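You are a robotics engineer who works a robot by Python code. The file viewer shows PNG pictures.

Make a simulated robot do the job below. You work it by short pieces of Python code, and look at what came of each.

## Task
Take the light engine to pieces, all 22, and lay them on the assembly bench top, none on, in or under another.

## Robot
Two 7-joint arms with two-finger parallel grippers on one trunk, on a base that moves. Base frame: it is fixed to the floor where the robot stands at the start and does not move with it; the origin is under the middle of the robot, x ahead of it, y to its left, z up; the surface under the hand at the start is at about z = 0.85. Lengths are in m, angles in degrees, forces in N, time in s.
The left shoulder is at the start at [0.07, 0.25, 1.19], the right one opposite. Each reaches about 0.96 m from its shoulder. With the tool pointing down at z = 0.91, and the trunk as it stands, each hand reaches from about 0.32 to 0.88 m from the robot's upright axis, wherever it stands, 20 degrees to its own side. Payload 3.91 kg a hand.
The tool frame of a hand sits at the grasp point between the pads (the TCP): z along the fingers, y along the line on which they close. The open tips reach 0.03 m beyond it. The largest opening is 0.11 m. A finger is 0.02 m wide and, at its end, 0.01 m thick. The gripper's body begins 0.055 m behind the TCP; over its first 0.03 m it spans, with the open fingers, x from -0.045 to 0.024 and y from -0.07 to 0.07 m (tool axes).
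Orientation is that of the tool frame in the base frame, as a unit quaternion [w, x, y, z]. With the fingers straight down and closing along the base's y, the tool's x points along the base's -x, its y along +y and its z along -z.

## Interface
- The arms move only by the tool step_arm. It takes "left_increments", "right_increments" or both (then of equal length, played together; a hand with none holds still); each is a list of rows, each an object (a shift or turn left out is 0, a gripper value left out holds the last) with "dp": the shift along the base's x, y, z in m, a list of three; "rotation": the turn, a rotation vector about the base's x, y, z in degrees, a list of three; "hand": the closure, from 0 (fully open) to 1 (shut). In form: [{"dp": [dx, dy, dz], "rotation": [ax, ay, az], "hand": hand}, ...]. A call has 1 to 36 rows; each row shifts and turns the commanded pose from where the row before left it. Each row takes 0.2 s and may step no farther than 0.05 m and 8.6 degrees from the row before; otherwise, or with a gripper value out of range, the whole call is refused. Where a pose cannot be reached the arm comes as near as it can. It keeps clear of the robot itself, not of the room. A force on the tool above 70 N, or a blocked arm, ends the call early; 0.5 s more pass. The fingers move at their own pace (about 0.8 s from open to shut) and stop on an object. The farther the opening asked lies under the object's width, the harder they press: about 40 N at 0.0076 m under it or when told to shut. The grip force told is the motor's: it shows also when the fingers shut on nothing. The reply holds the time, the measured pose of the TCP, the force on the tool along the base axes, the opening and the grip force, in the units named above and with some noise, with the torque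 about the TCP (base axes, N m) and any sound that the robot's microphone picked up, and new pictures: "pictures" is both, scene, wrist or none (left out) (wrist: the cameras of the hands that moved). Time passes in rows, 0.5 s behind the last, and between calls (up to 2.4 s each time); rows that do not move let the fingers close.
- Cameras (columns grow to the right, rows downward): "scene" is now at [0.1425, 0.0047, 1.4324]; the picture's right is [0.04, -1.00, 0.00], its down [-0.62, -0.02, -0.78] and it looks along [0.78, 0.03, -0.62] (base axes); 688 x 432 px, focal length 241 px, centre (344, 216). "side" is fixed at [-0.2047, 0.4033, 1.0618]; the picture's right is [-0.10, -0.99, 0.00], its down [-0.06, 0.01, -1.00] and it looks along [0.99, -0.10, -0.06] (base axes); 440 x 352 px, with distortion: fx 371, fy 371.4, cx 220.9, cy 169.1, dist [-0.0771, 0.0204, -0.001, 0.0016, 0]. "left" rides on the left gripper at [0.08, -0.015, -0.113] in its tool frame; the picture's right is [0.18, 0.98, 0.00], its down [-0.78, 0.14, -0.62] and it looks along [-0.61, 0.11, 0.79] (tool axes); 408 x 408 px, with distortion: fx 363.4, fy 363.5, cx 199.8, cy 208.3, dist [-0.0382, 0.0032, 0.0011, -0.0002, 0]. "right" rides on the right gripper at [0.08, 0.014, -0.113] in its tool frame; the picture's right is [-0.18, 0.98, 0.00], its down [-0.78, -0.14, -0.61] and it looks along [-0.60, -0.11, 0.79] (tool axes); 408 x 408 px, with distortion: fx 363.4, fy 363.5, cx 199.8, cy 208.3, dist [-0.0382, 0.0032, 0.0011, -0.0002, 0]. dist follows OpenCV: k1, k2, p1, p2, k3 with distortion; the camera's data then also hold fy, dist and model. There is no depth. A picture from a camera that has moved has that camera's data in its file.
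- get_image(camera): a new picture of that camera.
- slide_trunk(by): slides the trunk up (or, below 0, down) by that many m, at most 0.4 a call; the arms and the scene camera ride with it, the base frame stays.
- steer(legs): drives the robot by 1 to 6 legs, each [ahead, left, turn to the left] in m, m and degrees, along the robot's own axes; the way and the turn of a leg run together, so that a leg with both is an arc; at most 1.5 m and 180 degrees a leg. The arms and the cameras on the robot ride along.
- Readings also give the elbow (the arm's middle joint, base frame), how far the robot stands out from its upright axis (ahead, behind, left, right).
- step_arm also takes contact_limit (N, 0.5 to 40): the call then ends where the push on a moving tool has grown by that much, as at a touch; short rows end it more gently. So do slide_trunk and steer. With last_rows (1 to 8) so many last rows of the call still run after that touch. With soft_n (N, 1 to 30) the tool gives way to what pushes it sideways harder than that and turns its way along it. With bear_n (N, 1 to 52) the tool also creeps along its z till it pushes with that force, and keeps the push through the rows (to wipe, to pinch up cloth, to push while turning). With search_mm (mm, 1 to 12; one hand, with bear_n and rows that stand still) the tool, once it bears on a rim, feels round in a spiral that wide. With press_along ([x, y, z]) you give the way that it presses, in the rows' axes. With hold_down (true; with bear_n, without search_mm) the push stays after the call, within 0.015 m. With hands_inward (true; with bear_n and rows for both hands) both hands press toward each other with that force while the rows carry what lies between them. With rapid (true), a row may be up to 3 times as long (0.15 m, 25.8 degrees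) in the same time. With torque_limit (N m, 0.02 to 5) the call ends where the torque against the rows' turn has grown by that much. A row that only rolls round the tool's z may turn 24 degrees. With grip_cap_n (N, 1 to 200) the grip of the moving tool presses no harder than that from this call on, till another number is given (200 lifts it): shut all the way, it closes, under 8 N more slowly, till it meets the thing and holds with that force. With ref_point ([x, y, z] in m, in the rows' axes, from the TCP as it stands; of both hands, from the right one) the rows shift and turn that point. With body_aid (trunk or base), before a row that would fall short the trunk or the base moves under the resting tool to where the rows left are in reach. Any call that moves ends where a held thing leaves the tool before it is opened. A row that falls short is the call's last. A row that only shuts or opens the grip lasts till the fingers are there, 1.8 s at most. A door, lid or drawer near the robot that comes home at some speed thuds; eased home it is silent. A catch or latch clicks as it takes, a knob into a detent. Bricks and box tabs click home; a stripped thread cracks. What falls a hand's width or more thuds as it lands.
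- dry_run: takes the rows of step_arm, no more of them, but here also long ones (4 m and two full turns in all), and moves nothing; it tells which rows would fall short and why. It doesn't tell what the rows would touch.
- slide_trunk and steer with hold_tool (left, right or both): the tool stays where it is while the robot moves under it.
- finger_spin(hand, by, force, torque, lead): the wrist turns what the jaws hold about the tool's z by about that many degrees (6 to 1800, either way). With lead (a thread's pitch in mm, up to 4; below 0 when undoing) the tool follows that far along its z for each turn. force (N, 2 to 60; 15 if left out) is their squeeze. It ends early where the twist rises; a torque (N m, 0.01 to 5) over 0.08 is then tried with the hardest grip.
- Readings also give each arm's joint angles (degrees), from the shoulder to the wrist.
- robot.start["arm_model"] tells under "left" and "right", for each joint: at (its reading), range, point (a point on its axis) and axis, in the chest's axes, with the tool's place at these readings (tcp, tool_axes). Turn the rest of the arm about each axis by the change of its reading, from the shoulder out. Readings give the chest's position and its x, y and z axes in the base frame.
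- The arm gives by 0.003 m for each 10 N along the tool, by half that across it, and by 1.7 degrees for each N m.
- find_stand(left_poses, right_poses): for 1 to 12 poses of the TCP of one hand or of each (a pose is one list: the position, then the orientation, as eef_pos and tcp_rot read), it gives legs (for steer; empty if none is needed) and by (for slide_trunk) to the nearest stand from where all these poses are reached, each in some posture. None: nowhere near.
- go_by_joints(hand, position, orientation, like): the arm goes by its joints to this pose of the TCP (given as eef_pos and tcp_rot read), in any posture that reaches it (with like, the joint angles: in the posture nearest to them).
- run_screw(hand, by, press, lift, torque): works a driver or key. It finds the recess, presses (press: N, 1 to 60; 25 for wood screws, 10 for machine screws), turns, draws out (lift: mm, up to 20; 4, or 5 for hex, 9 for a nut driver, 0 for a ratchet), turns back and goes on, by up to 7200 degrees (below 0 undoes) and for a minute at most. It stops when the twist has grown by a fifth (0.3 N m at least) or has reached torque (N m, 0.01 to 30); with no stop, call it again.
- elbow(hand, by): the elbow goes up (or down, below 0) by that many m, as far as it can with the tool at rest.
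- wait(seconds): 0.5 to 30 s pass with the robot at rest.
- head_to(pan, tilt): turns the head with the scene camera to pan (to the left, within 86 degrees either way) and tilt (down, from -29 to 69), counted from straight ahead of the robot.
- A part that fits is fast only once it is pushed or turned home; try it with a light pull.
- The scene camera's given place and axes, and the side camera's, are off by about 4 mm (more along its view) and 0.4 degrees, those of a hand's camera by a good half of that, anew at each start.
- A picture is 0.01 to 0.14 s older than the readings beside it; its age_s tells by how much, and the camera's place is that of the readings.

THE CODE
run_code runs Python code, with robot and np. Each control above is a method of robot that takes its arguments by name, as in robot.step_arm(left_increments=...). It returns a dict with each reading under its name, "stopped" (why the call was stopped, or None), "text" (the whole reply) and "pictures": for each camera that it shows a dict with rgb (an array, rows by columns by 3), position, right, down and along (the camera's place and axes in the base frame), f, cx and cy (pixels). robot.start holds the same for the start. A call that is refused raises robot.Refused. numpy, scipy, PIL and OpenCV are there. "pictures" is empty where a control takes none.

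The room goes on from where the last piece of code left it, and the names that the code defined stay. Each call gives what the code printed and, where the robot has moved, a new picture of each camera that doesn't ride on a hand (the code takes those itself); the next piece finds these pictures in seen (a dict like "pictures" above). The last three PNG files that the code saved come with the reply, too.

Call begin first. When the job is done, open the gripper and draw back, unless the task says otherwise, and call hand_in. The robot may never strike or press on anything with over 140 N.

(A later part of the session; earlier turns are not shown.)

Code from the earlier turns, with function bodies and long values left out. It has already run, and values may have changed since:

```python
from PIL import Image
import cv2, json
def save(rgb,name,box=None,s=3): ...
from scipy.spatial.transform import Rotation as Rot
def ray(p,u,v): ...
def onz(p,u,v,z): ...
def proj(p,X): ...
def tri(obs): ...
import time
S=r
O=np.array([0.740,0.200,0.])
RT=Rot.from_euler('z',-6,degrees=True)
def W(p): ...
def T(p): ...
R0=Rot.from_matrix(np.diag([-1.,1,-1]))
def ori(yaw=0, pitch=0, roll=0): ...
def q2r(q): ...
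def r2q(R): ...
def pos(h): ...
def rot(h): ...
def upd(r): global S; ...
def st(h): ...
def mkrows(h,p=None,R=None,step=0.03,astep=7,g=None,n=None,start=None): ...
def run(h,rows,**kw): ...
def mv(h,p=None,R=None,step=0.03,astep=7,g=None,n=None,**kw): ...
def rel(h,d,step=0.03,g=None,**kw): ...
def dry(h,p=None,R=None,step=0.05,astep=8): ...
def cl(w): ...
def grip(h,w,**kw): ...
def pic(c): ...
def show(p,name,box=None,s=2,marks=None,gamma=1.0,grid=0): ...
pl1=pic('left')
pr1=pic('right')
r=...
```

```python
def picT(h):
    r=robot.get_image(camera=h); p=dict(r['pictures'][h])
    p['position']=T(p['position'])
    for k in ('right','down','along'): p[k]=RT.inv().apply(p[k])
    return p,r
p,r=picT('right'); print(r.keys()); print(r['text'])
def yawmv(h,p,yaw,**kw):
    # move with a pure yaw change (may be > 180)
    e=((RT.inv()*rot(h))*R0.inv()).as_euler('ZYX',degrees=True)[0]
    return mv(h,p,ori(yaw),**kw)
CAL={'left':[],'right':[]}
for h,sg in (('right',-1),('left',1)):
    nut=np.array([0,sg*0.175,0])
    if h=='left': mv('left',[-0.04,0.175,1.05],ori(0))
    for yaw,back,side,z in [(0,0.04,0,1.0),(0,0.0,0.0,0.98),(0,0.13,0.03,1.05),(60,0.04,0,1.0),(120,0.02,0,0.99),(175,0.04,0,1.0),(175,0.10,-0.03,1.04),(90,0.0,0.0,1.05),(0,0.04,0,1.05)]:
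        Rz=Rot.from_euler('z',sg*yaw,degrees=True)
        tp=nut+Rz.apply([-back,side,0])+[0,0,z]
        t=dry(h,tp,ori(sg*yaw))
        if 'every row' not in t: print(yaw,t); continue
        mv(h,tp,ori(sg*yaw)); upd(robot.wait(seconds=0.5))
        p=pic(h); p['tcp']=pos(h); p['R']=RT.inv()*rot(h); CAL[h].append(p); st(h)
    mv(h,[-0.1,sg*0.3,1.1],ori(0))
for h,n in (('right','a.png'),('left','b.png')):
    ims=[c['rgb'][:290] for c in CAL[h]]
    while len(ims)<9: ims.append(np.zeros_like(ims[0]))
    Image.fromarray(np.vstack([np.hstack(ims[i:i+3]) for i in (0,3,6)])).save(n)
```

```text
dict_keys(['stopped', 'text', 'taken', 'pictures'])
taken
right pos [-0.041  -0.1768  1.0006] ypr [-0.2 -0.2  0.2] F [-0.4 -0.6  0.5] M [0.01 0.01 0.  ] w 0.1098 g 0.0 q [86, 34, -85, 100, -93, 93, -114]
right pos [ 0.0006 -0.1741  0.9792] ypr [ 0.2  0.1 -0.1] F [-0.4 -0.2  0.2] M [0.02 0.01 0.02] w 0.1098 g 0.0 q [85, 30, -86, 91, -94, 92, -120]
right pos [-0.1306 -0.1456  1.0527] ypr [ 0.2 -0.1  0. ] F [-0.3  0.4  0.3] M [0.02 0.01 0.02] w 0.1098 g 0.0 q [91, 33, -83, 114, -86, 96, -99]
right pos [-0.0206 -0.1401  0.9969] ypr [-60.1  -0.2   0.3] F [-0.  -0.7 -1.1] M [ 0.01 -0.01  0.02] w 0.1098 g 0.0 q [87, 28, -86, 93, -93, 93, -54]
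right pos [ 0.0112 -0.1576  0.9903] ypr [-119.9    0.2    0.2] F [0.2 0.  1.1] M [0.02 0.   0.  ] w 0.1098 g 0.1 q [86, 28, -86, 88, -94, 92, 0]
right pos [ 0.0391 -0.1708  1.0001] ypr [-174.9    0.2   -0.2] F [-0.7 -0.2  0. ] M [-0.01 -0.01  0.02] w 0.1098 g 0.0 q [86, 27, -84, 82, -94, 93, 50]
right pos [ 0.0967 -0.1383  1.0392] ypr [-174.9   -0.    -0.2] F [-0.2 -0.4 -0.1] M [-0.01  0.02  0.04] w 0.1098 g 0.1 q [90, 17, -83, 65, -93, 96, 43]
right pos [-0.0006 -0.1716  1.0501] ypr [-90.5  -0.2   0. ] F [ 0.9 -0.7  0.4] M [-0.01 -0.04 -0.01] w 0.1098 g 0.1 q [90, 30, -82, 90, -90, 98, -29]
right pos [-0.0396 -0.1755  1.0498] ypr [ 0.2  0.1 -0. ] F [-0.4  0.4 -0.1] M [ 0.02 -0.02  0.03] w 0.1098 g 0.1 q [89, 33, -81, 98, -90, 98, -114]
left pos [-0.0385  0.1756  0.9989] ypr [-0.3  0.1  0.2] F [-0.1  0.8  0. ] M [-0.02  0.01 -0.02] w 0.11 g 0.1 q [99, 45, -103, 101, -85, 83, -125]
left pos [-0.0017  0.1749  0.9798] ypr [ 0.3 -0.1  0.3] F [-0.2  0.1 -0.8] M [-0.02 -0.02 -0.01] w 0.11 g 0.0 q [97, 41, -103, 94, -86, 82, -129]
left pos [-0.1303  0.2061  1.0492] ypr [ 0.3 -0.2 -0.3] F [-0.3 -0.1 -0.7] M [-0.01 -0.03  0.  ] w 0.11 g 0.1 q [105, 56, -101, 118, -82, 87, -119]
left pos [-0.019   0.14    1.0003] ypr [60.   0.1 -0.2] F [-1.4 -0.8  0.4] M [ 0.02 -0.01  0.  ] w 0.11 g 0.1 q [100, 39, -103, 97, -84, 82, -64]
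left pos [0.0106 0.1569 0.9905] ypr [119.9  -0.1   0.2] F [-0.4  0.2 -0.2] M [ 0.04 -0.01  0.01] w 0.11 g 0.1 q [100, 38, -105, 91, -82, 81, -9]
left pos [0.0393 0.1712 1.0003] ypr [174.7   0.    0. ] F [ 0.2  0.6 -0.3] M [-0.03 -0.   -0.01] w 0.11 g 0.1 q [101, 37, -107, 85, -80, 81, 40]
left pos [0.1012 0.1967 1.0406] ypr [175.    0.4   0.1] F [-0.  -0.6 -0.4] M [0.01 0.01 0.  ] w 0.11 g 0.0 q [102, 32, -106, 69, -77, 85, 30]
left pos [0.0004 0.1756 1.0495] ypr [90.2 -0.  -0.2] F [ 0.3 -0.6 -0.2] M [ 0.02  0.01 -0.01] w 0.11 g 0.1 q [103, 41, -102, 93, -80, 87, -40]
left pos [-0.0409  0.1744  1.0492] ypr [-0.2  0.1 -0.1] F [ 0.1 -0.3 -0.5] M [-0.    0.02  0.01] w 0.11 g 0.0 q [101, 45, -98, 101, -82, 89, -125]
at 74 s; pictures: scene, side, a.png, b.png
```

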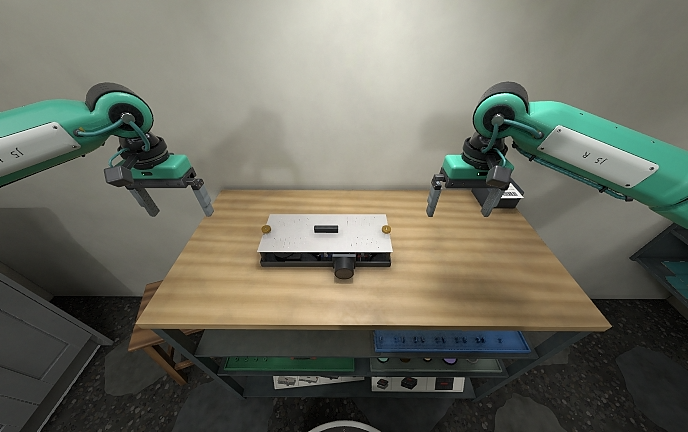

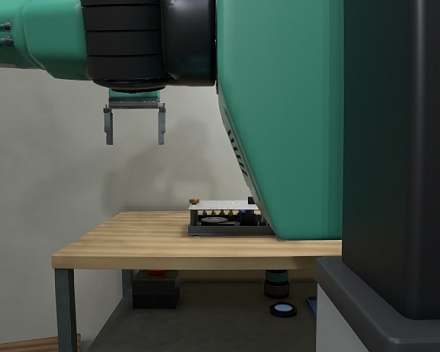

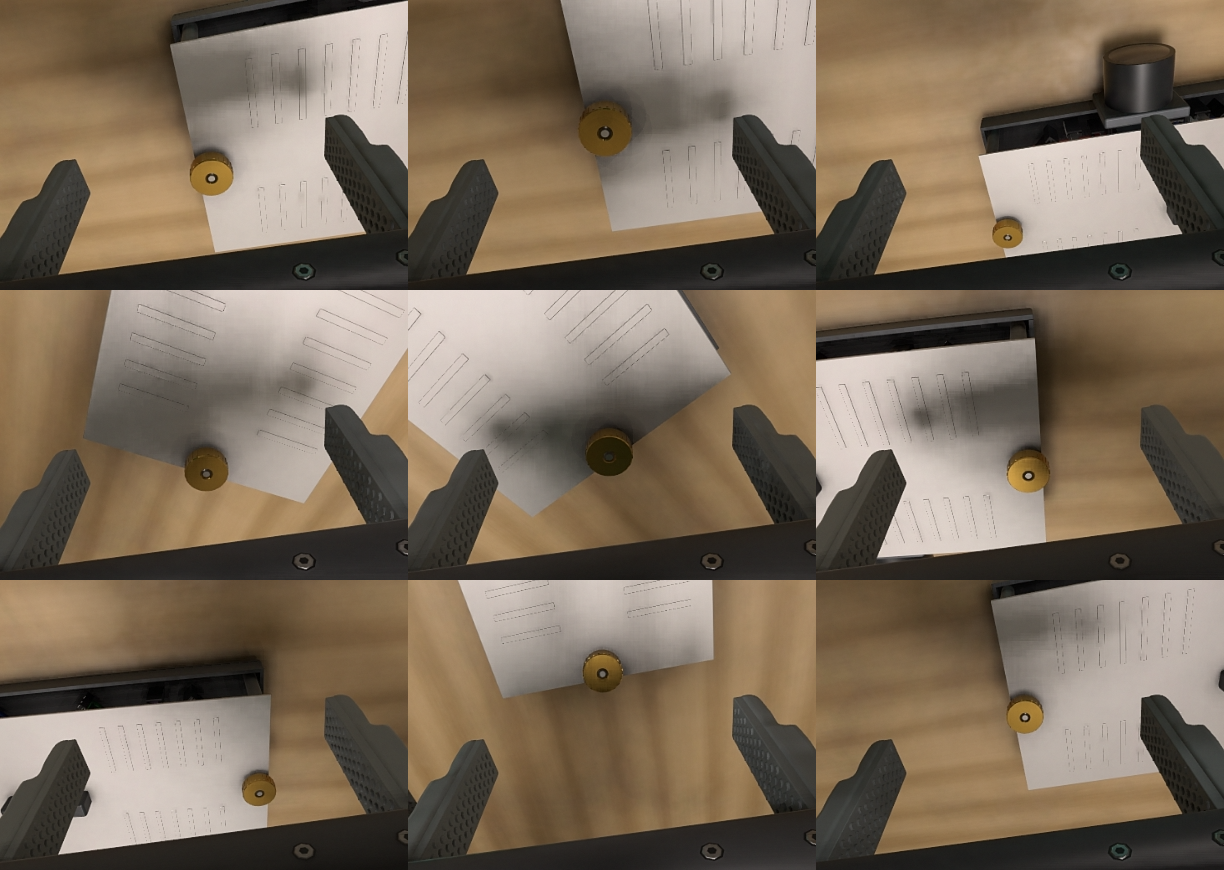

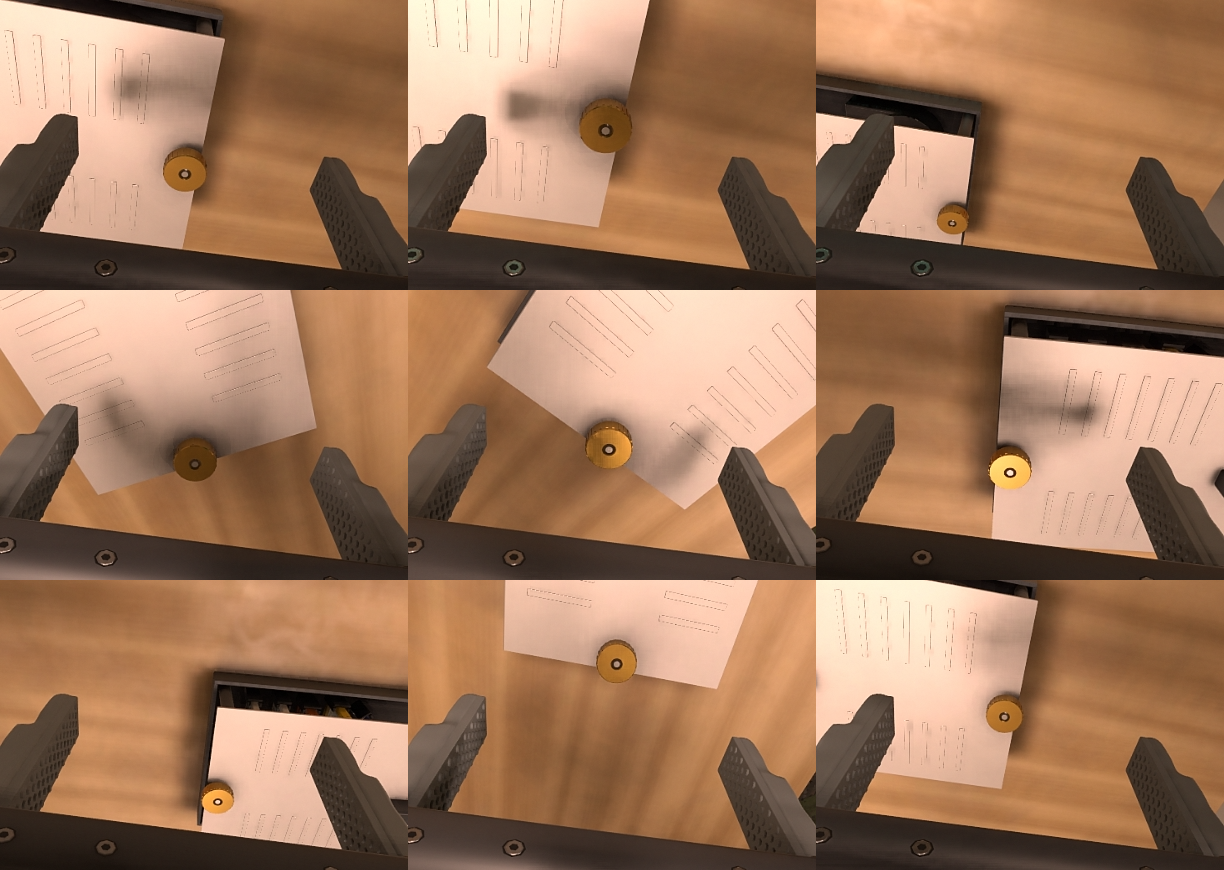

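```python
from scipy.optimize import least_squares
obsR=[dict(s=(211.5,178.5),F=(170.5,44),B=(215,252)),dict(s=(197,133.5),B=(204,231.5)),dict(s=(191.5,237.5),F=(163,155.5)),
 dict(s=(206.5,184),F=(83.5,147.5),B=(304,213.5)),dict(s=(201,167),F=(124,226.5),B=(322.5,84.5)),dict(s=(212.5,186),B=(219,48.5)),
 dict(s=(259.5,213.5),B=(270.5,115)),dict(s=(194.5,94),F=(95,118),B=(305,79.5)),dict(s=(209,137.5),F=(175.5,20.5),B=(212.5,209.5))]
obsL=[dict(s=(185,174.5),F=(224.5,39)),dict(s=(198,131),B=(190.5,227.5)),dict(s=(136,223),F=(158,138.5)),
 dict(s=(195,174),F=(316.5,137.5),B=(98.5,205)),dict(s=(201,159.5),F=(277,220),B=(79,77.5)),dict(s=(194,182.5),B=(187,46.5)),
 dict(s=(218,222),B=(217,127.5)),dict(s=(208.5,84),F=(309,109),B=(96,70)),dict(s=(188.5,137),F=(222,21),B=(185.5,208.5))]
def refine(p,k,uv):
    g=cv2.cvtColor(p['rgb'],cv2.COLOR_RGB2BGR)[:,:,0].astype(np.float32) # blue
    u,v=uv
    if k=='s':
        for i in range(3):
            yy,xx=np.mgrid[int(v)-4:int(v)+6,int(u)-4:int(u)+6]; w=g[yy,xx]; m=((xx-u)**2+(yy-v)**2<3.6**2); w=np.clip(w-np.percentile(w[m],30),0,None)*m
            u,v=(w*xx).sum()/w.sum(),(w*yy).sum()/w.sum()
        return u,v
    c=cv2.cornerSubPix(g,np.array([[[u-.5,v-.5]]],np.float32),(5,5),(-1,-1),(3,30,0.01))[0,0]
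    return tuple(c) if np.hypot(c[0]-u,c[1]-v)<2.5 else (u-.5,v-.5)
def corr(p,x):
    Rc=np.array([p['right'],p['down'],p['along']]).T
    q=dict(p); q['position']=p['position']+Rc@x[:3]; R2=Rc@Rot.from_rotvec(x[3:6]).as_matrix()
    q['right'],q['down'],q['along']=R2.T; return q
CX={}
for h,obs,sg in (('right',obsR,-1),('left',obsL,1)):
    D=[(i,k,refine(CAL[h][i],k,uv)) for i,o in enumerate(obs) for k,uv in o.items()]
    idx={'s':0,'F':1,'B':2}
    def f(x):
        res=[(proj(corr(CAL[h][i],x[:6]),x[6+3*idx[k]:9+3*idx[k]])[0]-uv)/0.6 for i,k,uv in D]
        return np.r_[np.ravel(res),x[:3]/0.0025,x[3:6]/np.radians(0.25)]
    x0=np.r_[np.zeros(6),0,sg*.175,.93,-.075,sg*.183,.917,.075,sg*.183,.917]
    s=least_squares(f,x0); CX[h]=s.x[:6]
    print(h,'dpos mm',s.x[:3]*1000,'drot',np.degrees(s.x[3:6]),'rms px',np.sqrt(np.mean(s.fun[:-6]**2))*0.6)
    print(s.x[6:].reshape(3,3)); print('sd',np.sqrt(np.diag(np.linalg.inv(s.jac.T@s.jac)))[[0,1,2,6,7,8]]*1000)
    print((s.fun[:-6]*0.6).round(1))
```

```text
right dpos mm [ 0.6402 -0.0719 -0.9428] drot [ 0.6083  0.0125 -0.223 ] rms px 1.0316591039817864
[[-0.003  -0.1754  0.9284]
 [-0.0795 -0.1854  0.9136]
 [ 0.0731 -0.1843  0.9141]]
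sd [0.522  1.5923 1.9832 0.1525 0.1417 2.6118]
[ 1.3  0.2  0.7  0.4  0.2 -0.8 -1.6 -0.5 -0.5  0.1  0.2  0.3 -0.6 -1.6
 -1.7  0.2 -2.1 -0.2 -1.   0.6  1.3  0.   1.7  0.1  0.9  0.2  0.7  0.6
  0.5  1.5 -0.5 -1.  -0.4 -1.7 -0.7 -1.6 -0.6 -0.7 -0.5 -1.4  1.3  1.4
  0.5  2.   1.2  1.4]
left dpos mm [-0.6111 -2.1055 -1.7162] drot [ 0.0065 -0.0352 -0.2654] rms px 0.8813048474995722
[[-0.0033  0.1716  0.9265]
 [-0.0796  0.1807  0.9113]
 [ 0.0728  0.1809  0.9128]]
sd [0.5193 1.6035 1.9852 0.1555 0.1444 2.5978]
[-0.6  1.1 -0.   1.3  1.2 -0.7  0.4 -0.   0.6  0.7  1.7 -0.3 -0.5 -1.5
 -0.1 -1.4 -0.8 -0.9 -0.5  1.6 -0.2  1.1  0.8  2.1  0.  -1.  -0.1 -1.8
 -0.1  0.4  0.   0.6  0.4 -0.5  0.5 -0.2  0.1 -0.6 -1.4 -0.3 -0.7 -0.3
 -0.9  0.5]
at 74 s; pictures: none, as the robot has not moved
```

```python
_pic=pic
def pic(c):
    p=_pic(c)
    if c in CX: p=corr(p,CX[c]); p['tcp']=pos(c); p['R']=RT.inv()*rot(c)
    return p
def fine(h,p,R=None,tol=0.0006,it=3):
    for i in range(it):
        e=np.linalg.norm(pos(h)-p); a=0 if R is None else np.degrees((R*rot(h).inv()).magnitude())
        if e<tol and a<0.5: break
        mv(h,p,R if a>=0.35 else None)
def go(h,p,R=None,g=None,step=0.035,**kw):
    p=np.array(p,float); r=mv(h,p,R,g=g,step=step,**kw)
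    if not r['stopped']: fine(h,p,R)
    return r
for h,sg in (('right',-1),('left',1)):
    go(h,[-0.14,sg*0.30,0.90],ori(0),g=1); st(h)
    r=rel(h,[0,0,-0.035],step=0.002,contact_limit=3); st(h)
    upd(robot.wait(seconds=0.5)); st(h)
    rel(h,[0,0,0.1])
print(r['text'][:400])
```

```text
right pos [-0.1413 -0.298   0.8983] ypr [ 0.2  0.2 -0. ] F [-0.7  0.1 -0.1] M [0.04 0.02 0.01] w 0.0001 g 31.3 q [74, 55, -86, 119, -103, 86, -116]
STOPPED: stopped in row 12 (right hand): the force on the tool changed by as much as was asked; the commanded pose now lies on the row's line, as far along as the tool got
right pos [-0.1418 -0.2991  0.8798] ypr [ 0.2  0.2 -0. ] F [-0.3 -0.1 -0.8] M [-0.02 -0.    0.  ] w 0.0001 g 31.1 q [72, 55, -87, 118, -105, 84, -116]
right pos [-0.1419 -0.2991  0.8798] ypr [ 0.2  0.2 -0. ] F [ 0.2 -0.6  0.7] M [-0.    0.03  0.03] w 0.0001 g 31.1 q [72, 55, -87, 118, -105, 84, -116]
left pos [-0.1403  0.3     0.8993] ypr [0.2 0.  0.1] F [-0.4  0.1 -0.2] M [ 0.01 -0.01 -0.01] w 0.0002 g 29.6 q [92, 67, -108, 116, -97, 75, -130]
STOPPED: stopped in row 12 (left hand): the force on the tool changed by as much as was asked; the commanded pose now lies on the row's line, as far along as the tool got
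left pos [-0.1408  0.2998  0.8797] ypr [0.2 0.  0.1] F [ 0.4 -0.4  0.6] M [-0.02 -0.01  0.02] w 0.0002 g 30.1 q [90, 67, -108, 115, -99, 73, -130]
left pos [-0.141   0.2991  0.8802] ypr [0.2 0.  0.1] F [1.4 0.1 0. ] M [-0.    0.02 -0.01] w 0.0002 g 29.6 q [90, 67, -108, 115, -99, 73, -130]
t: 89.2
left_eef_pos: [0.6313, 0.5129, 0.8797]
left_tcp_rot: [0.0, 0.051, 0.999, 0.001]
left_force: [0.4, -0.4, 0.6]
left_moment: [-0.02, -0.01, 0.02]
left_grip_width: 0.0002
left_finger_force: 30.1
left_joint angles: [89.5, 66.7, -108.2, 115.3, -98.7, 73.2, -130.2]
left_elbow: [0.4109, 0.7923, 1.182]
right_eef_pos: [0.5676, -0.082, 0.9802]
right_tcp_rot: [-0.002, 0.051, 0.999, 0.0]
right_force: [
at 91 s; pictures: scene, side
```

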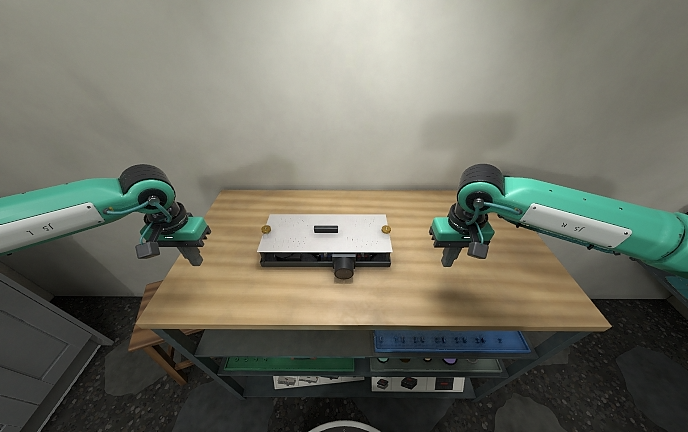

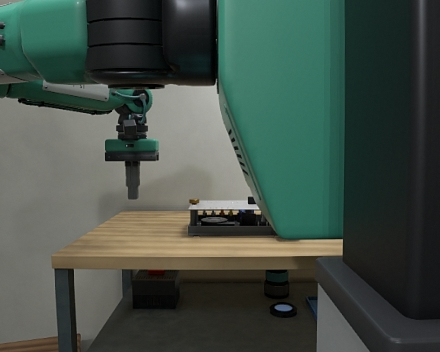

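```python
h='right'
go(h,[-0.003,-0.135,0.98],ori(0)); go(h,[-0.003,-0.135,0.955],ori(0))
r=rel(h,[0,0,-0.02],step=0.0015,contact_limit=2.5); st(h)
rel(h,[0,0,0.04])
go(h,[-0.003,-0.1754,0.975],ori(0),g=cl(0.045)); st(h)
p=pic(h); show(p,'a.png',box=(60,40,340,300),s=3,marks=[[-0.003,-0.1754,0.9284]]+[p['tcp']+p['R'].apply([x,y,0.03]) for x in (-.01,.01) for y in (-S['right_grip_width']/2,S['right_grip_width']/2)])
```

```text
STOPPED: stopped in row 8 (right hand): the force on the tool changed by as much as was asked; the commanded pose now lies on the row's line, as far along as the tool got
right pos [-0.003  -0.1354  0.9469] ypr [ 0.  -0.1 -0.2] F [ 0.6 -0.3  0.3] M [-0.02 -0.03 -0.02] w 0.0001 g 31.2 q [81, 25, -84, 89, -99, 92, -117]
right pos [-0.0021 -0.1728  0.9763] ypr [-0.4 -0.1  0.2] F [ 0.7 -0.7  0.8] M [-0.02 -0.   -0.04] w 0.0453 g 0.1 q [83, 30, -83, 91, -96, 94, -119]
at 101 s; pictures: scene, side, a.png
```

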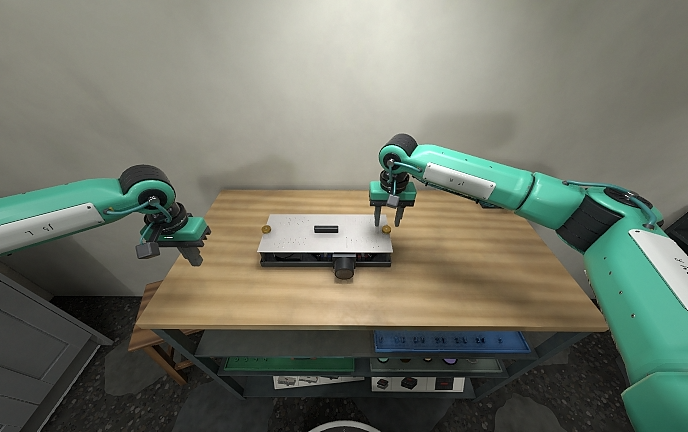

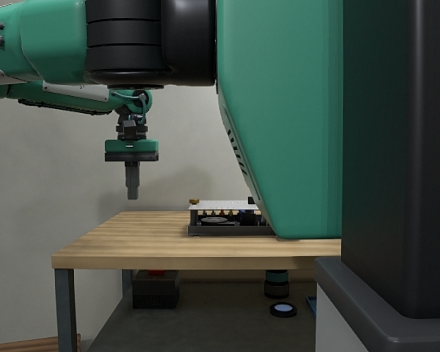

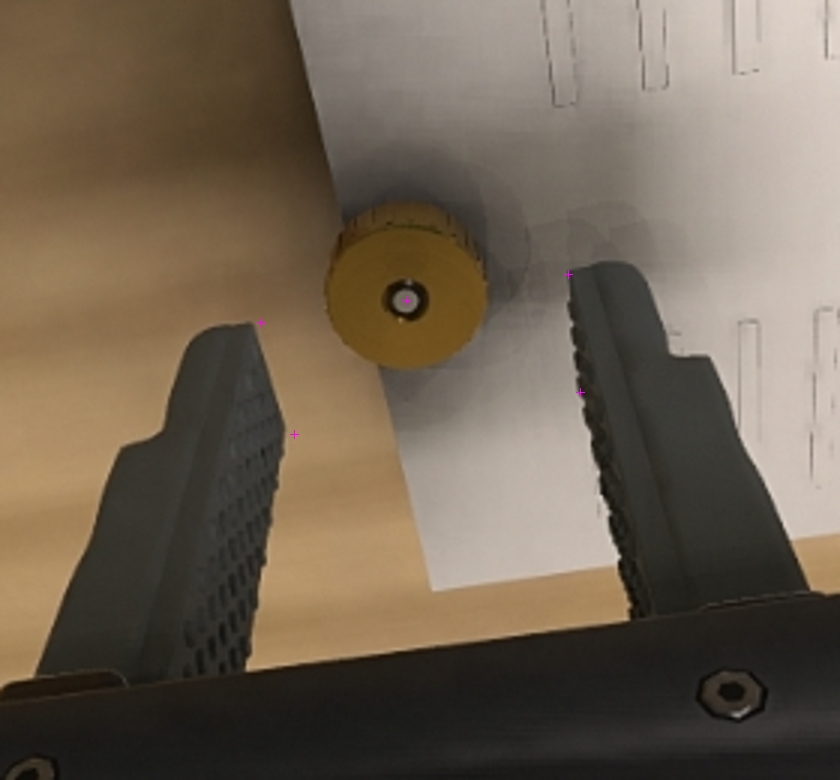

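```python
PTS={}
for h,obs,sg in (('right',obsR,-1),('left',obsL,1)):
    D=[(i,k,refine(CAL[h][i],k,uv)) for i,o in enumerate(obs) for k,uv in o.items()]
    def f(x):
        res=[(proj(corr(CAL[h][i],x[:6]),x[6+3*idx[k]:9+3*idx[k]])[0]-uv)/0.9 for i,k,uv in D]
        return np.r_[np.ravel(res),x[:3]/0.0025,x[3:6]/np.radians(0.25),(x[11]-0.9168)/0.0004,(x[14]-0.9168)/0.0004]
    x0=np.r_[np.zeros(6),0,sg*.175,.93,-.075,sg*.183,.917,.075,sg*.183,.917]
    s=least_squares(f,x0); CX[h]=s.x[:6]; PTS[h]=s.x[6:].reshape(3,3)
    print(h,'dpos mm',s.x[:3]*1000,'drot',np.degrees(s.x[3:6])); print(PTS[h])
h='right'; tp=np.array([-0.003,-0.1754,0.975])
for i in range(3):
    upd(robot.wait(seconds=0.5)); print('wait',S['t'],(pos(h)-tp)*1000)
for i in range(4):
    mv(h,tp); print('mv',S['t'],(pos(h)-tp)*1000)
    upd(robot.wait(seconds=0.5)); print('wait',S['t'],(pos(h)-tp)*1000, S['chest position'])
```

```text
right dpos mm [ 0.634   0.9275 -2.7124] drot [ 0.4518  0.0122 -0.1834]
[[-0.003  -0.1754  0.9311]
 [-0.0793 -0.1852  0.9167]
 [ 0.073  -0.1844  0.9169]]
left dpos mm [-0.7072  0.4782 -4.6322] drot [-0.0246 -0.0252 -0.1411]
[[-0.0033  0.1716  0.931 ]
 [-0.0795  0.1807  0.9165]
 [ 0.0726  0.1809  0.917 ]]
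wait 101.7 [0.9472 2.639  1.    ]
wait 102.2 [0.9576 2.5396 1.    ]
wait 102.7 [0.9576 2.5396 1.    ]
mv 103.2 [ 0.9257 -0.9831 -0.6   ]
wait 103.7 [ 0.9048 -0.7842 -0.6   ] [0.1119, 0.2107, 1.1887]
mv 104.2 [-0.6446 -1.3492  0.2   ]
wait 104.7 [-0.6551 -1.2498  0.1   ] [0.1119, 0.2108, 1.1887]
mv 105.2 [ 0.2561  1.5609 -0.6   ]
wait 105.7 [ 0.2561  1.5609 -0.6   ] [0.1119, 0.2108, 1.1887]
mv 106.2 [-0.2833 -0.0041 -0.2   ]
wait 106.7 [-0.2937  0.0954 -0.3   ] [0.1119, 0.2108, 1.1887]
at 107 s; pictures: scene, side
```

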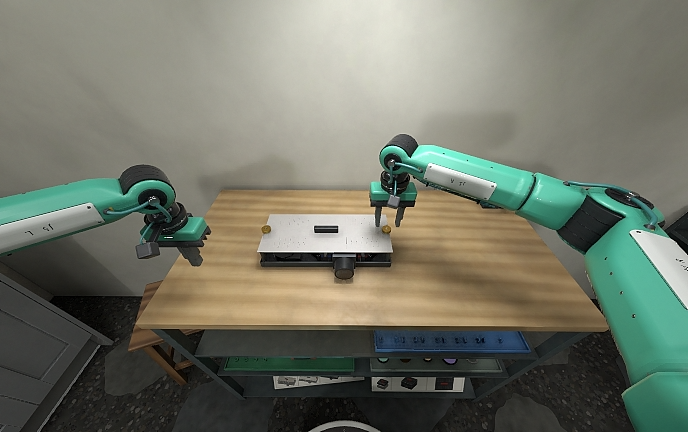

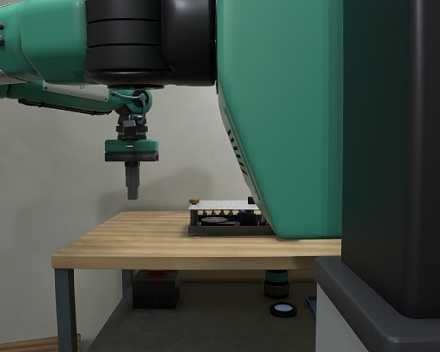

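```python
CMD={}
def sync(h): CMD[h]=(np.array(S[h+'_eef_pos']),rot(h))
sync('left');sync('right')
_mk=mkrows
def mkrows(h,p=None,R=None,step=0.03,astep=7,g=None,n=None,start=None):
    return _mk(h,p,R,step,astep,g,n,start=CMD[h] if start is None else start)
def run(h,rows,**kw):
    for i in range(0,len(rows),36):
        ch=rows[i:i+36]
        r=upd(robot.step_arm(**{h+'_increments':ch},**kw))
        p,R=CMD[h]
        for x in ch:
            p=p+np.array(x.get('dp',[0,0,0])); R=Rot.from_rotvec(x.get('rotation',[0,0,0]),degrees=True)*R
        pm=np.array(S[h+'_eef_pos'])
        if r['stopped'] or any(k in kw for k in ('soft_n','bear_n','ref_point')): sync(h)
        elif np.linalg.norm(S[h+'_force'])<4 and np.linalg.norm(pm-p)<0.005:
            CMD[h]=(p+0.25*(pm-p),Rot.from_rotvec(0.25*(rot(h)*R.inv()).as_rotvec())*R)
        else:
            CMD[h]=(p,R)
            if np.linalg.norm(pm-p)>0.005: print('off by',RT.inv().apply(pm-p))
        if r['stopped']: break
    return r
def fine(h,p,R=None,tol=0.0009,it=5):
    for i in range(it):
        e=np.linalg.norm(pos(h)-p); a=0 if R is None else np.degrees((R*rot(h).inv()).magnitude())
        if e<tol and a<0.6: break
        mv(h,p,R)
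def brief(r):
    keys=('t:','left_','right_','trunk','robot x','stands','chest','head ')
    print(' | '.join(l for l in r['text'].split('\n') if not l.startswith(keys)))
h='right'
go(h,[-0.003,-0.1754,0.9505],ori(0),g=cl(0.036),step=0.008); st(h)
r=upd(robot.finger_spin(hand=h,by=-360,force=15,lead=-0.8)); sync(h); brief(r); st(h)
p=pic(h); show(p,'a.png',box=(60,40,340,300),s=3)
```

```text
right pos [-0.003  -0.1757  0.9505] ypr [0.  0.1 0.1] F [-0.1 -0.3  0.4] M [ 0.01  0.   -0.01] w 0.0363 g 0.1 q [81, 30, -84, 91, -98, 92, -120]
fingers rolled: -360.0 | strokes: 3
right pos [-0.0032 -0.1753  0.9528] ypr [ 0.5  0.8 -0.4] F [-0.4  0.3 -1.1] M [0.01 0.01 0.02] w 0.0396 g 0.1 q [81, 30, -83, 91, -98, 92, -120]
at 138 s; pictures: scene, side, a.png
```

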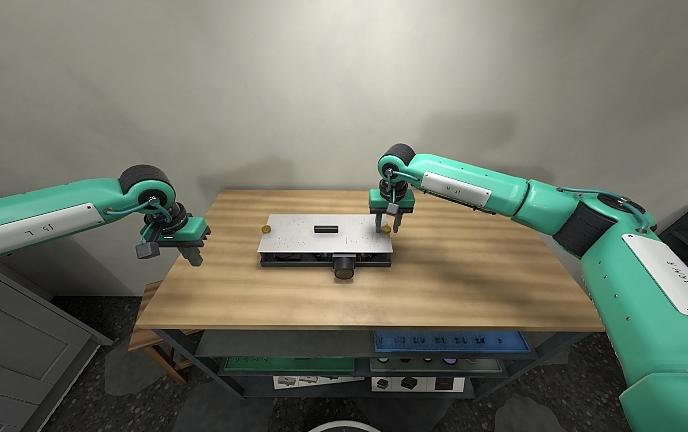

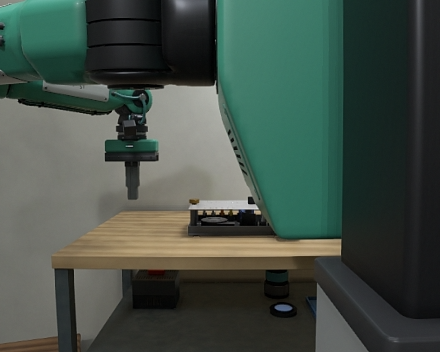

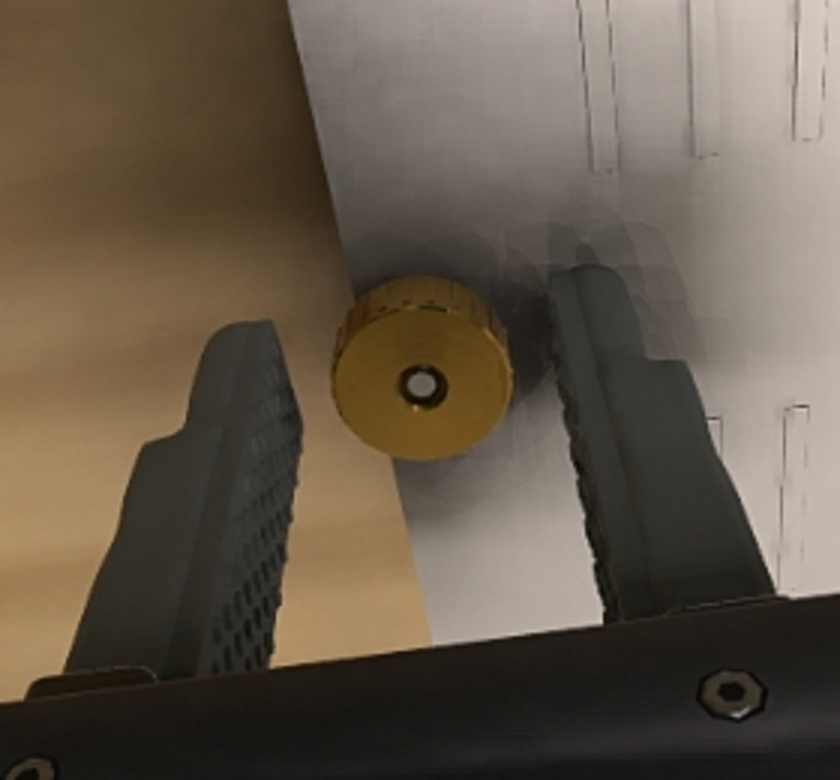

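```python
t0=time.time()
go(h,[-0.003,-0.1754,0.9515],ori(0),step=0.008)
r=upd(robot.finger_spin(hand=h,by=-1440,force=15,lead=-0.8)); sync(h); brief(r); st(h)
p=pic(h); show(p,'a.png',box=(110,90,290,230),s=4); print(time.time()-t0)
```

```text
fingers rolled: -930.0 | strokes: 6
right pos [-0.0026 -0.1765  0.9555] ypr [30.6  0.3  0.7] F [ 0.  -1.1 -1.1] M [ 0.03 -0.02 -0.04] w 0.0402 g 0.1 q [81, 31, -84, 91, -97, 92, -150]
126.5183470249176
at 209 s; pictures: scene, side, a.png
```

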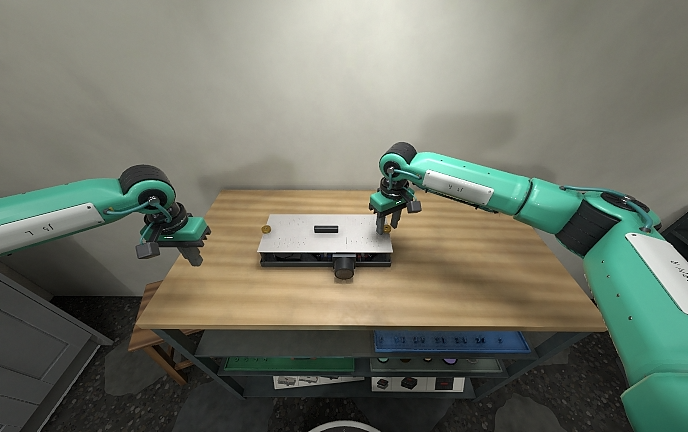

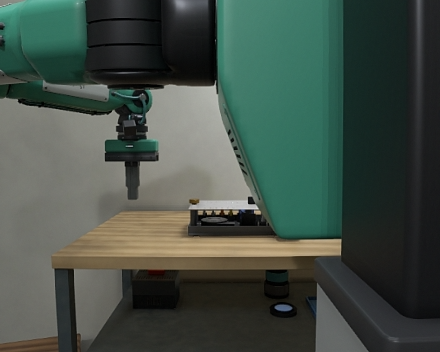

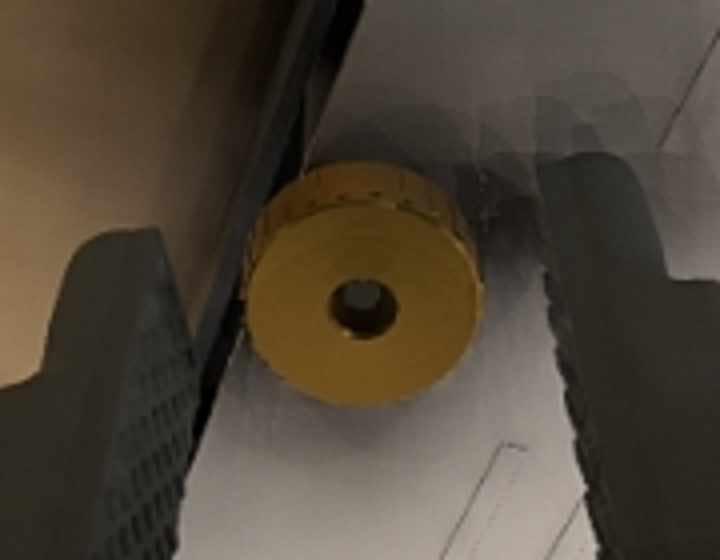

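```python
def onaxis(p,u,v,xy):
    o,d=ray(p,u,v); t=((np.array(xy)-o[:2])@d[:2])/(d[:2]@d[:2]); return o+t*d
print(onaxis(p,110+363/4-.5,90+309/4-.5,[-0.003,-0.1754]))
go(h,[-0.003,-0.1754,0.954],ori(0),step=0.008)
r=upd(robot.finger_spin(hand=h,by=-1440,force=15,lead=-0.8)); sync(h); print(r['text'][-300:]); st(h)
p=pic(h); show(p,'a.png',box=(110,90,290,230),s=4)
```

```text
[-0.0031 -0.1752  0.9362]
STOPPED: it has come off its thread and is still held
2093, -5.4]
stands out: [0.679, 0.29, 0.694, 0.511]
chest position: [0.1119, 0.2108, 1.1887]
chest axes: [[0.9951, -0.0983, -0.0038], [0.0983, 0.9952, -0.0009], [0.0039, 0.0006, 1.0]]
head pan, tilt: [-0.1, 42.1]
fingers rolled: -210.0
strokes: 2
stopped: it has come off its thread and is still held
right pos [-0.0026 -0.1756  0.9611] ypr [30.  -0.2 -0. ] F [-1.1  0.5  0.1] M [-0.01 -0.    0.01] w 0.0252 g 12.3 q [82, 31, -84, 91, -97, 92, -149]
at 229 s; pictures: scene, side, a.png
```

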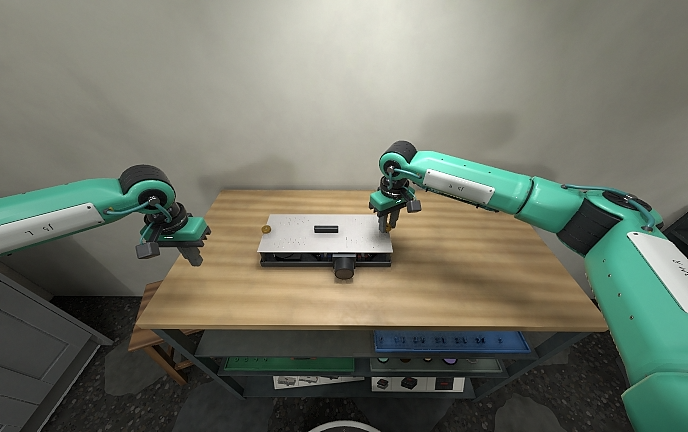

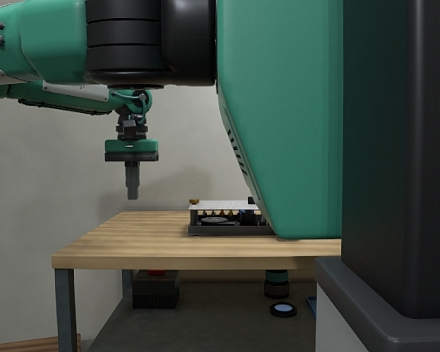

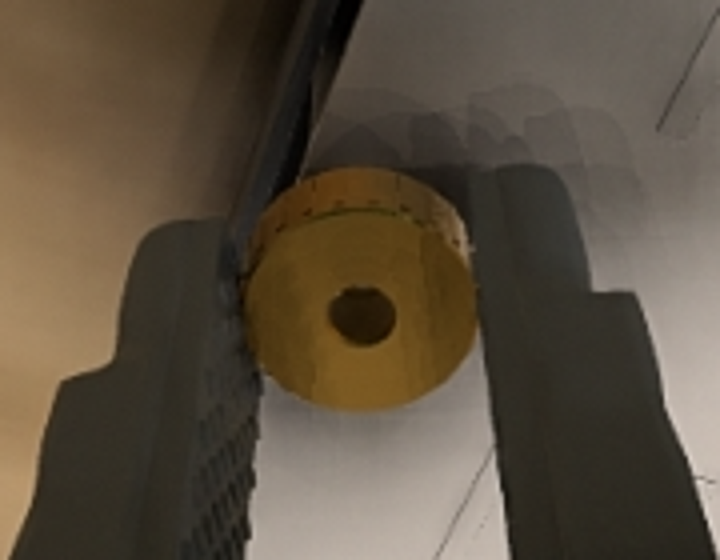

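```python
r=rel(h,[0,0,0.02],step=0.004,contact_limit=5); st(h)
rel(h,[0,0,0.02])
p=pic(h); show(p,'a.png',box=(110,30,290,230),s=3)
print(dry(h,[0.13,-0.27,1.0],ori(0)))
go(h,[0.13,-0.27,1.0],ori(0)); go(h,[0.13,-0.27,0.895],ori(0))
r=rel(h,[0,0,-0.018],step=0.0015,contact_limit=2.5); st(h)
p=pic(h); show(p,'b.png',box=(110,90,290,230),s=3)
```

```text
right pos [-0.0035 -0.1754  0.9798] ypr [30.  -0.2 -0. ] F [-1.   0.2  0.5] M [ 0.02 -0.01  0.02] w 0.0246 g 38.0 q [83, 31, -83, 92, -96, 94, -149]
every row is in reach
STOPPED: stopped in row 10 (right hand): the force on the tool changed by as much as was asked; the commanded pose now lies on the row's line, as far along as the tool got
right pos [ 0.13   -0.2695  0.883 ] ypr [0. 0. 0.] F [-0.1 -0.1  0. ] M [ 0.   -0.02  0.  ] w 0.0246 g 37.9 q [78, 25, -84, 57, -99, 85, -147]
at 243 s; pictures: scene, side, a.png, b.png
```

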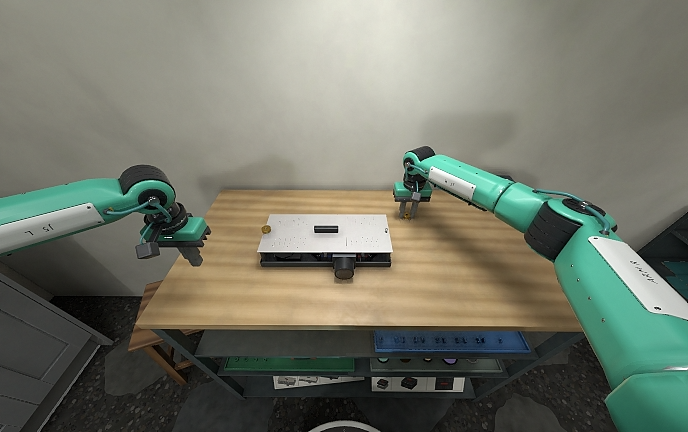

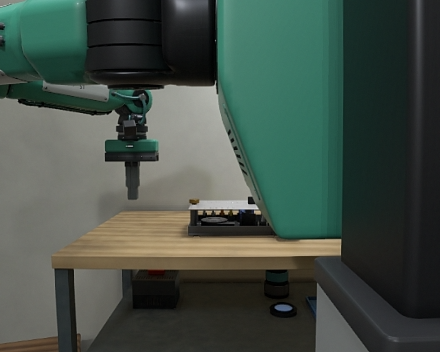

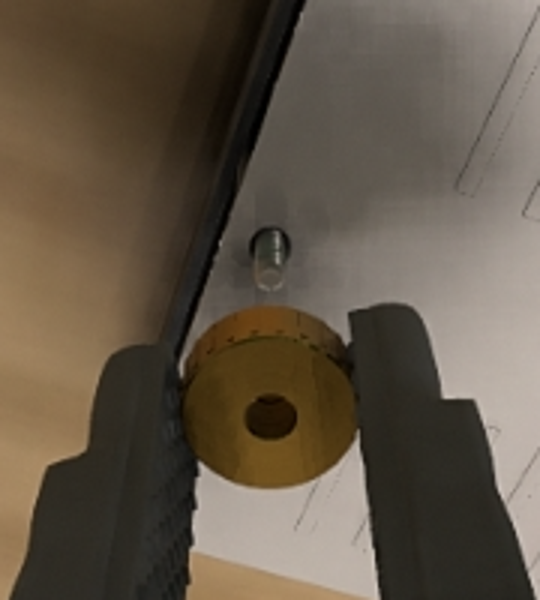

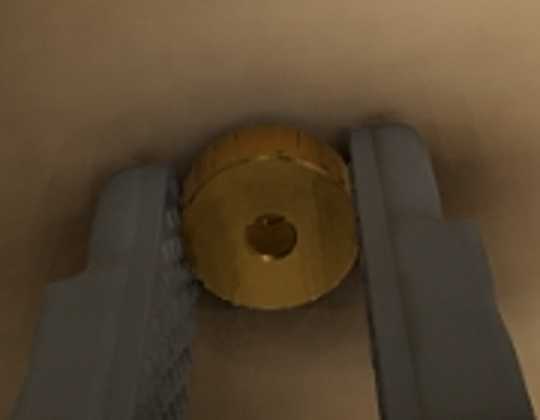

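```python
grip(h,0.045); rel(h,[0,0,0.05],step=0.015)
p=pic(h); show(p,'a.png',box=(110,30,290,230),s=2)
go(h,[-0.05,-0.33,1.08],ori(0))
h='left'
go(h,[-0.0033,0.1716,0.99],ori(0),g=cl(0.036))
go(h,[-0.0033,0.1716,0.9505],ori(0),step=0.008); st(h)
p=pic(h); show(p,'b.png',box=(110,90,290,230),s=3)
for i in range(3):
    r=upd(robot.finger_spin(hand=h,by=-1440,force=15,lead=-1.0)); sync(h); brief(r); st(h)
    if r['stopped']: break
    go(h,[-0.0033,0.1716,pos(h)[2]-0.0012],ori(0),step=0.008)
p=pic(h); show(p,'c.png',box=(110,90,290,230),s=3)
```

```text
left pos [-0.0036  0.1725  0.9497] ypr [ 0.  -0.1 -0.1] F [ 1.1  0.6 -0.1] M [ 0.    0.   -0.01] w 0.036 g 0.0 q [93, 42, -101, 94, -88, 81, -128]
fingers rolled: -1000.0 | strokes: 6
left pos [-0.004   0.1716  0.9553] ypr [-78.9   0.4  -0.5] F [ 0.6  0.3 -0.1] M [ 0.01 -0.03  0.02] w 0.0391 g 0.0 q [72, 40, -70, 93, -103, 100, 151]
>> left hand out of reach, approached as far as the arm can: row 5 (row 5: joint 6, 7 at its end (1 is at the shoulder); short by 0.001 m and 3.0 degrees)
>> left hand out of reach, approached as far as the arm can: row 1 (row 1: joint 6, 7 at its end (1 is at the shoulder); short by 0.001 m and 6.0 degrees)
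>> left hand out of reach, approached as far as the arm can: row 1 (row 1: joint 6, 7 at its end (1 is at the shoulder); short by 0.001 m and 6.0 degrees)
>> left hand out of reach, approached as far as the arm can: row 1 (row 1: joint 6, 7 at its end (1 is at the shoulder); short by 0.001 m and 6.0 degrees)
>> left hand out of reach, approached as far as the arm can: row 1 (row 1: joint 6, 7 at its end (1 is at the shoulder); short by 0.001 m and 6.0 degrees)
>> left hand out of reach, approached as far as the arm can: row 1 (row 1: joint 6, 7 at its end (1 is at the shoulder); short by 0.001 m and 6.0 degrees)
off by [ 0.0047  0.0028 -0.0019]
STOPPED: it has come off its thread and is still held
fingers rolled: -700.0 | strokes: 5 | stopped: it has come off its thread and is still held
left pos [-0.0026  0.1722  0.9585] ypr [-68.2  -0.4  -0.3] F [-0.3  0.4 -0.5] M [ 0.01 -0.02  0.03] w 0.0252 g 12.3 q [63, 36, -56, 94, -111, 107, 159]
at 381 s; pictures: scene, side, a.png, b.png, c.png
```

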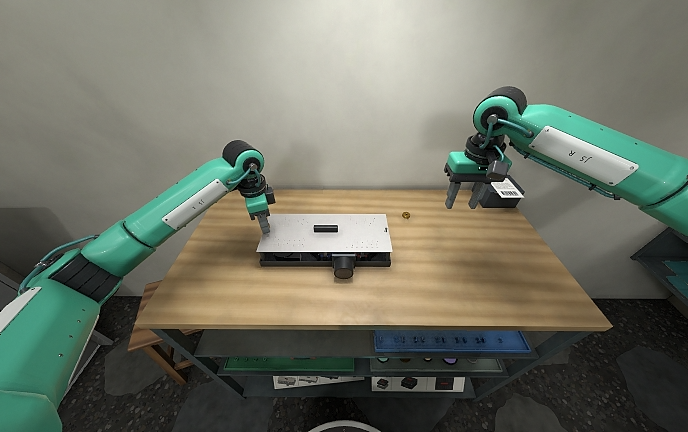

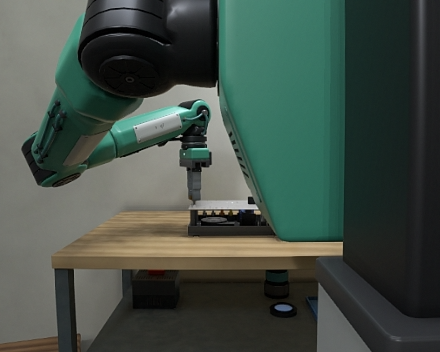

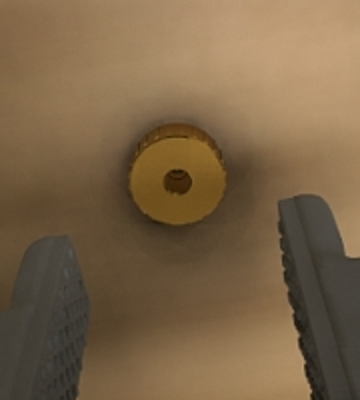

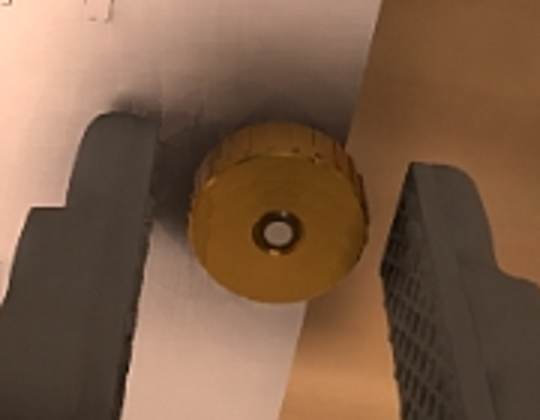

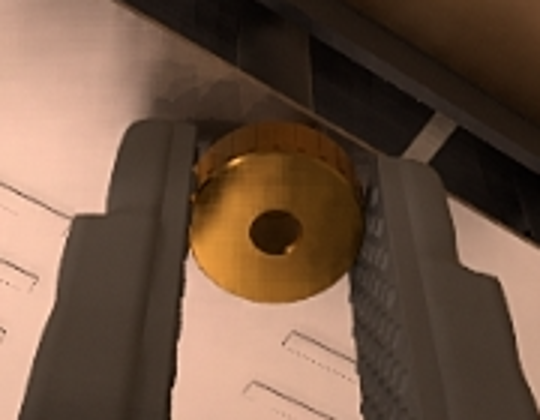

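```python
def turn(h,dy,d=(0,0,0),astep=8):
    n=int(max(np.ceil(abs(dy)/astep),np.ceil(np.linalg.norm(d)/0.03),1)); d=RT.apply(np.array(d,float))
    return run(h,[{'rotation':[0,0,dy/n],'dp':(d/n).tolist()} for i in range(n)])
r=rel(h,[0,0,0.02],step=0.004,contact_limit=5); st(h)
if not r['stopped']:
    rel(h,[0,0,0.04]); turn(h,-200); st(h)
    go(h,[0.13,0.30,1.0],ori(0)); st(h)
    upd(robot.elbow(hand=h,by=0.08)); sync(h); st(h)
    go(h,[0.13,0.30,0.895],ori(0))
    r=rel(h,[0,0,-0.018],step=0.0015,contact_limit=2.5); st(h)
    p=pic(h); show(p,'a.png',box=(110,90,290,230),s=2)
```

```text
left pos [-0.0025  0.1722  0.9801] ypr [-68.3  -0.2  -0.4] F [-0.3  1.1 -0.5] M [ 0.01 -0.01 -0.03] w 0.0246 g 39.5 q [67, 37, -59, 94, -107, 107, 160]
left pos [-0.0047  0.1718  1.0199] ypr [91.5 -0.3 -0.4] F [-0.7 -0.4 -0.2] M [0.01 0.01 0.02] w 0.0246 g 39.1 q [82, 41, -76, 94, -96, 99, -37]
left pos [0.1299 0.2995 0.9988] ypr [ 0.  -0.1  0.1] F [ 0.9 -0.3  0. ] M [-0.   -0.06  0.  ] w 0.0246 g 39.9 q [85, 36, -80, 58, -98, 94, -159]
left pos [0.1296 0.2996 0.9988] ypr [ 0.  -0.1  0.1] F [-0.8 -0.5 -1.3] M [ 0.01  0.01 -0.01] w 0.0246 g 39.3 q [88, 36, -88, 58, -92, 89, -158]
STOPPED: stopped in row 11 (left hand): the force on the tool changed by as much as was asked; the commanded pose now lies on the row's line, as far along as the tool got
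left pos [0.1304 0.301  0.8826] ypr [-0.2  0.1 -0.1] F [ 0.6 -0.  -0.2] M [ 0.05  0.02 -0.03] w 0.0246 g 39.7 q [79, 34, -89, 53, -94, 80, -161]
at 401 s; pictures: scene, side, a.png
```

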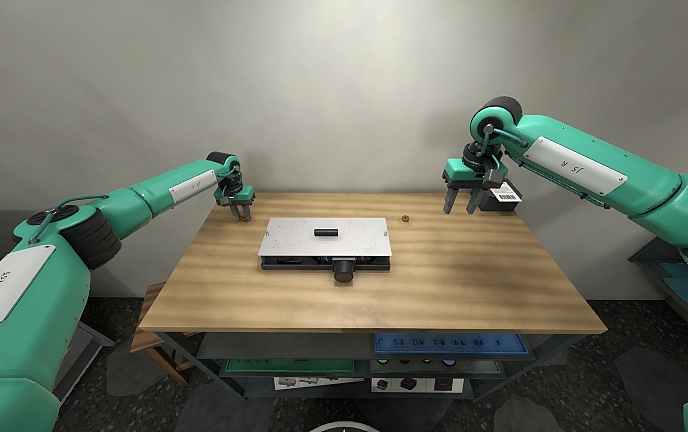

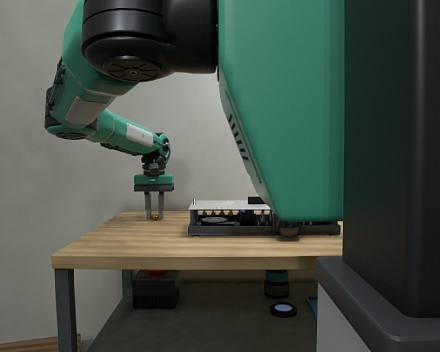

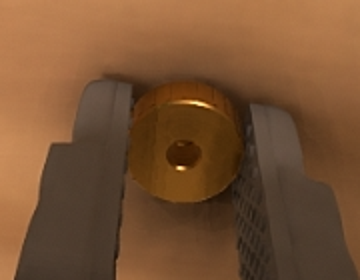

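```python
grip(h,0.045); rel(h,[0,0,0.06],step=0.015); go(h,[-0.1,0.36,1.1],ori(0))
h='right'
go(h,[-0.003,-0.03,1.02],ori(-90),g=cl(0.05)); st(h)
p1=pic(h); show(p1,'a.png',box=(0,0,408,290),s=2,marks=[[-0.003,-0.002,0.933]])
print(dry(h,[0.20,0.0,1.05],ori(-90)))
go(h,[0.19,-0.03,1.08],ori(-90)); st(h)
p2=pic(h); show(p2,'b.png',box=(0,0,408,290),s=2,marks=[[u,v,0.85] for u in (0.1,0.15,0.2,0.25,0.3) for v in (-0.1,0,0.1)])
sc=pic('scene'); print(onz(sc,221,192,0.85),onz(sc,440,192,0.85),onz(sc,139,327,0.85),onz(sc,607,329,0.85))
```

```text
right pos [-0.0031 -0.0293  1.0204] ypr [-90.5  -0.1  -0.2] F [ 0.2 -0.3  0.5] M [ 0.03  0.   -0.01] w 0.0496 g 0.0 q [87, 12, -82, 80, -95, 97, -22]
right hand would fall short: row 4, 5 (row 4: the arm is stretched; short by 0.007 m and 0.0 degrees; no clear posture reaches the last pose from here; it does with the base 0.2 m ahead and 0.0 to the left; with body_aid the robot looks for a place from which the rows are in reach)
>> right hand out of reach, approached as far as the arm can: row 6 (row 6: the arm is stretched; short by 0.032 m and 0.0 degrees)
off by [-0.0263  0.001  -0.0071]
off by [-0.0263  0.0013 -0.007 ]
off by [-0.0264  0.0013 -0.007 ]
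off by [-0.0264  0.0013 -0.007 ]
off by [-0.0264  0.0013 -0.007 ]
off by [-0.0264  0.0013 -0.007 ]
right pos [ 0.1636 -0.0287  1.073 ] ypr [-90.3   0.1  -0.2] F [ 0.  -0.1  0.1] M [-0.01 -0.01  0.  ] w 0.0496 g 0.1 q [96, -18, -83, 6, -95, 96, -66]
[0.2829 0.4407 0.85  ] [ 0.2895 -0.4333  0.85  ] [-0.2479  0.4313  0.85  ] [-0.2463 -0.6709  0.85  ]
at 415 s; pictures: scene, side, a.png, b.png
```

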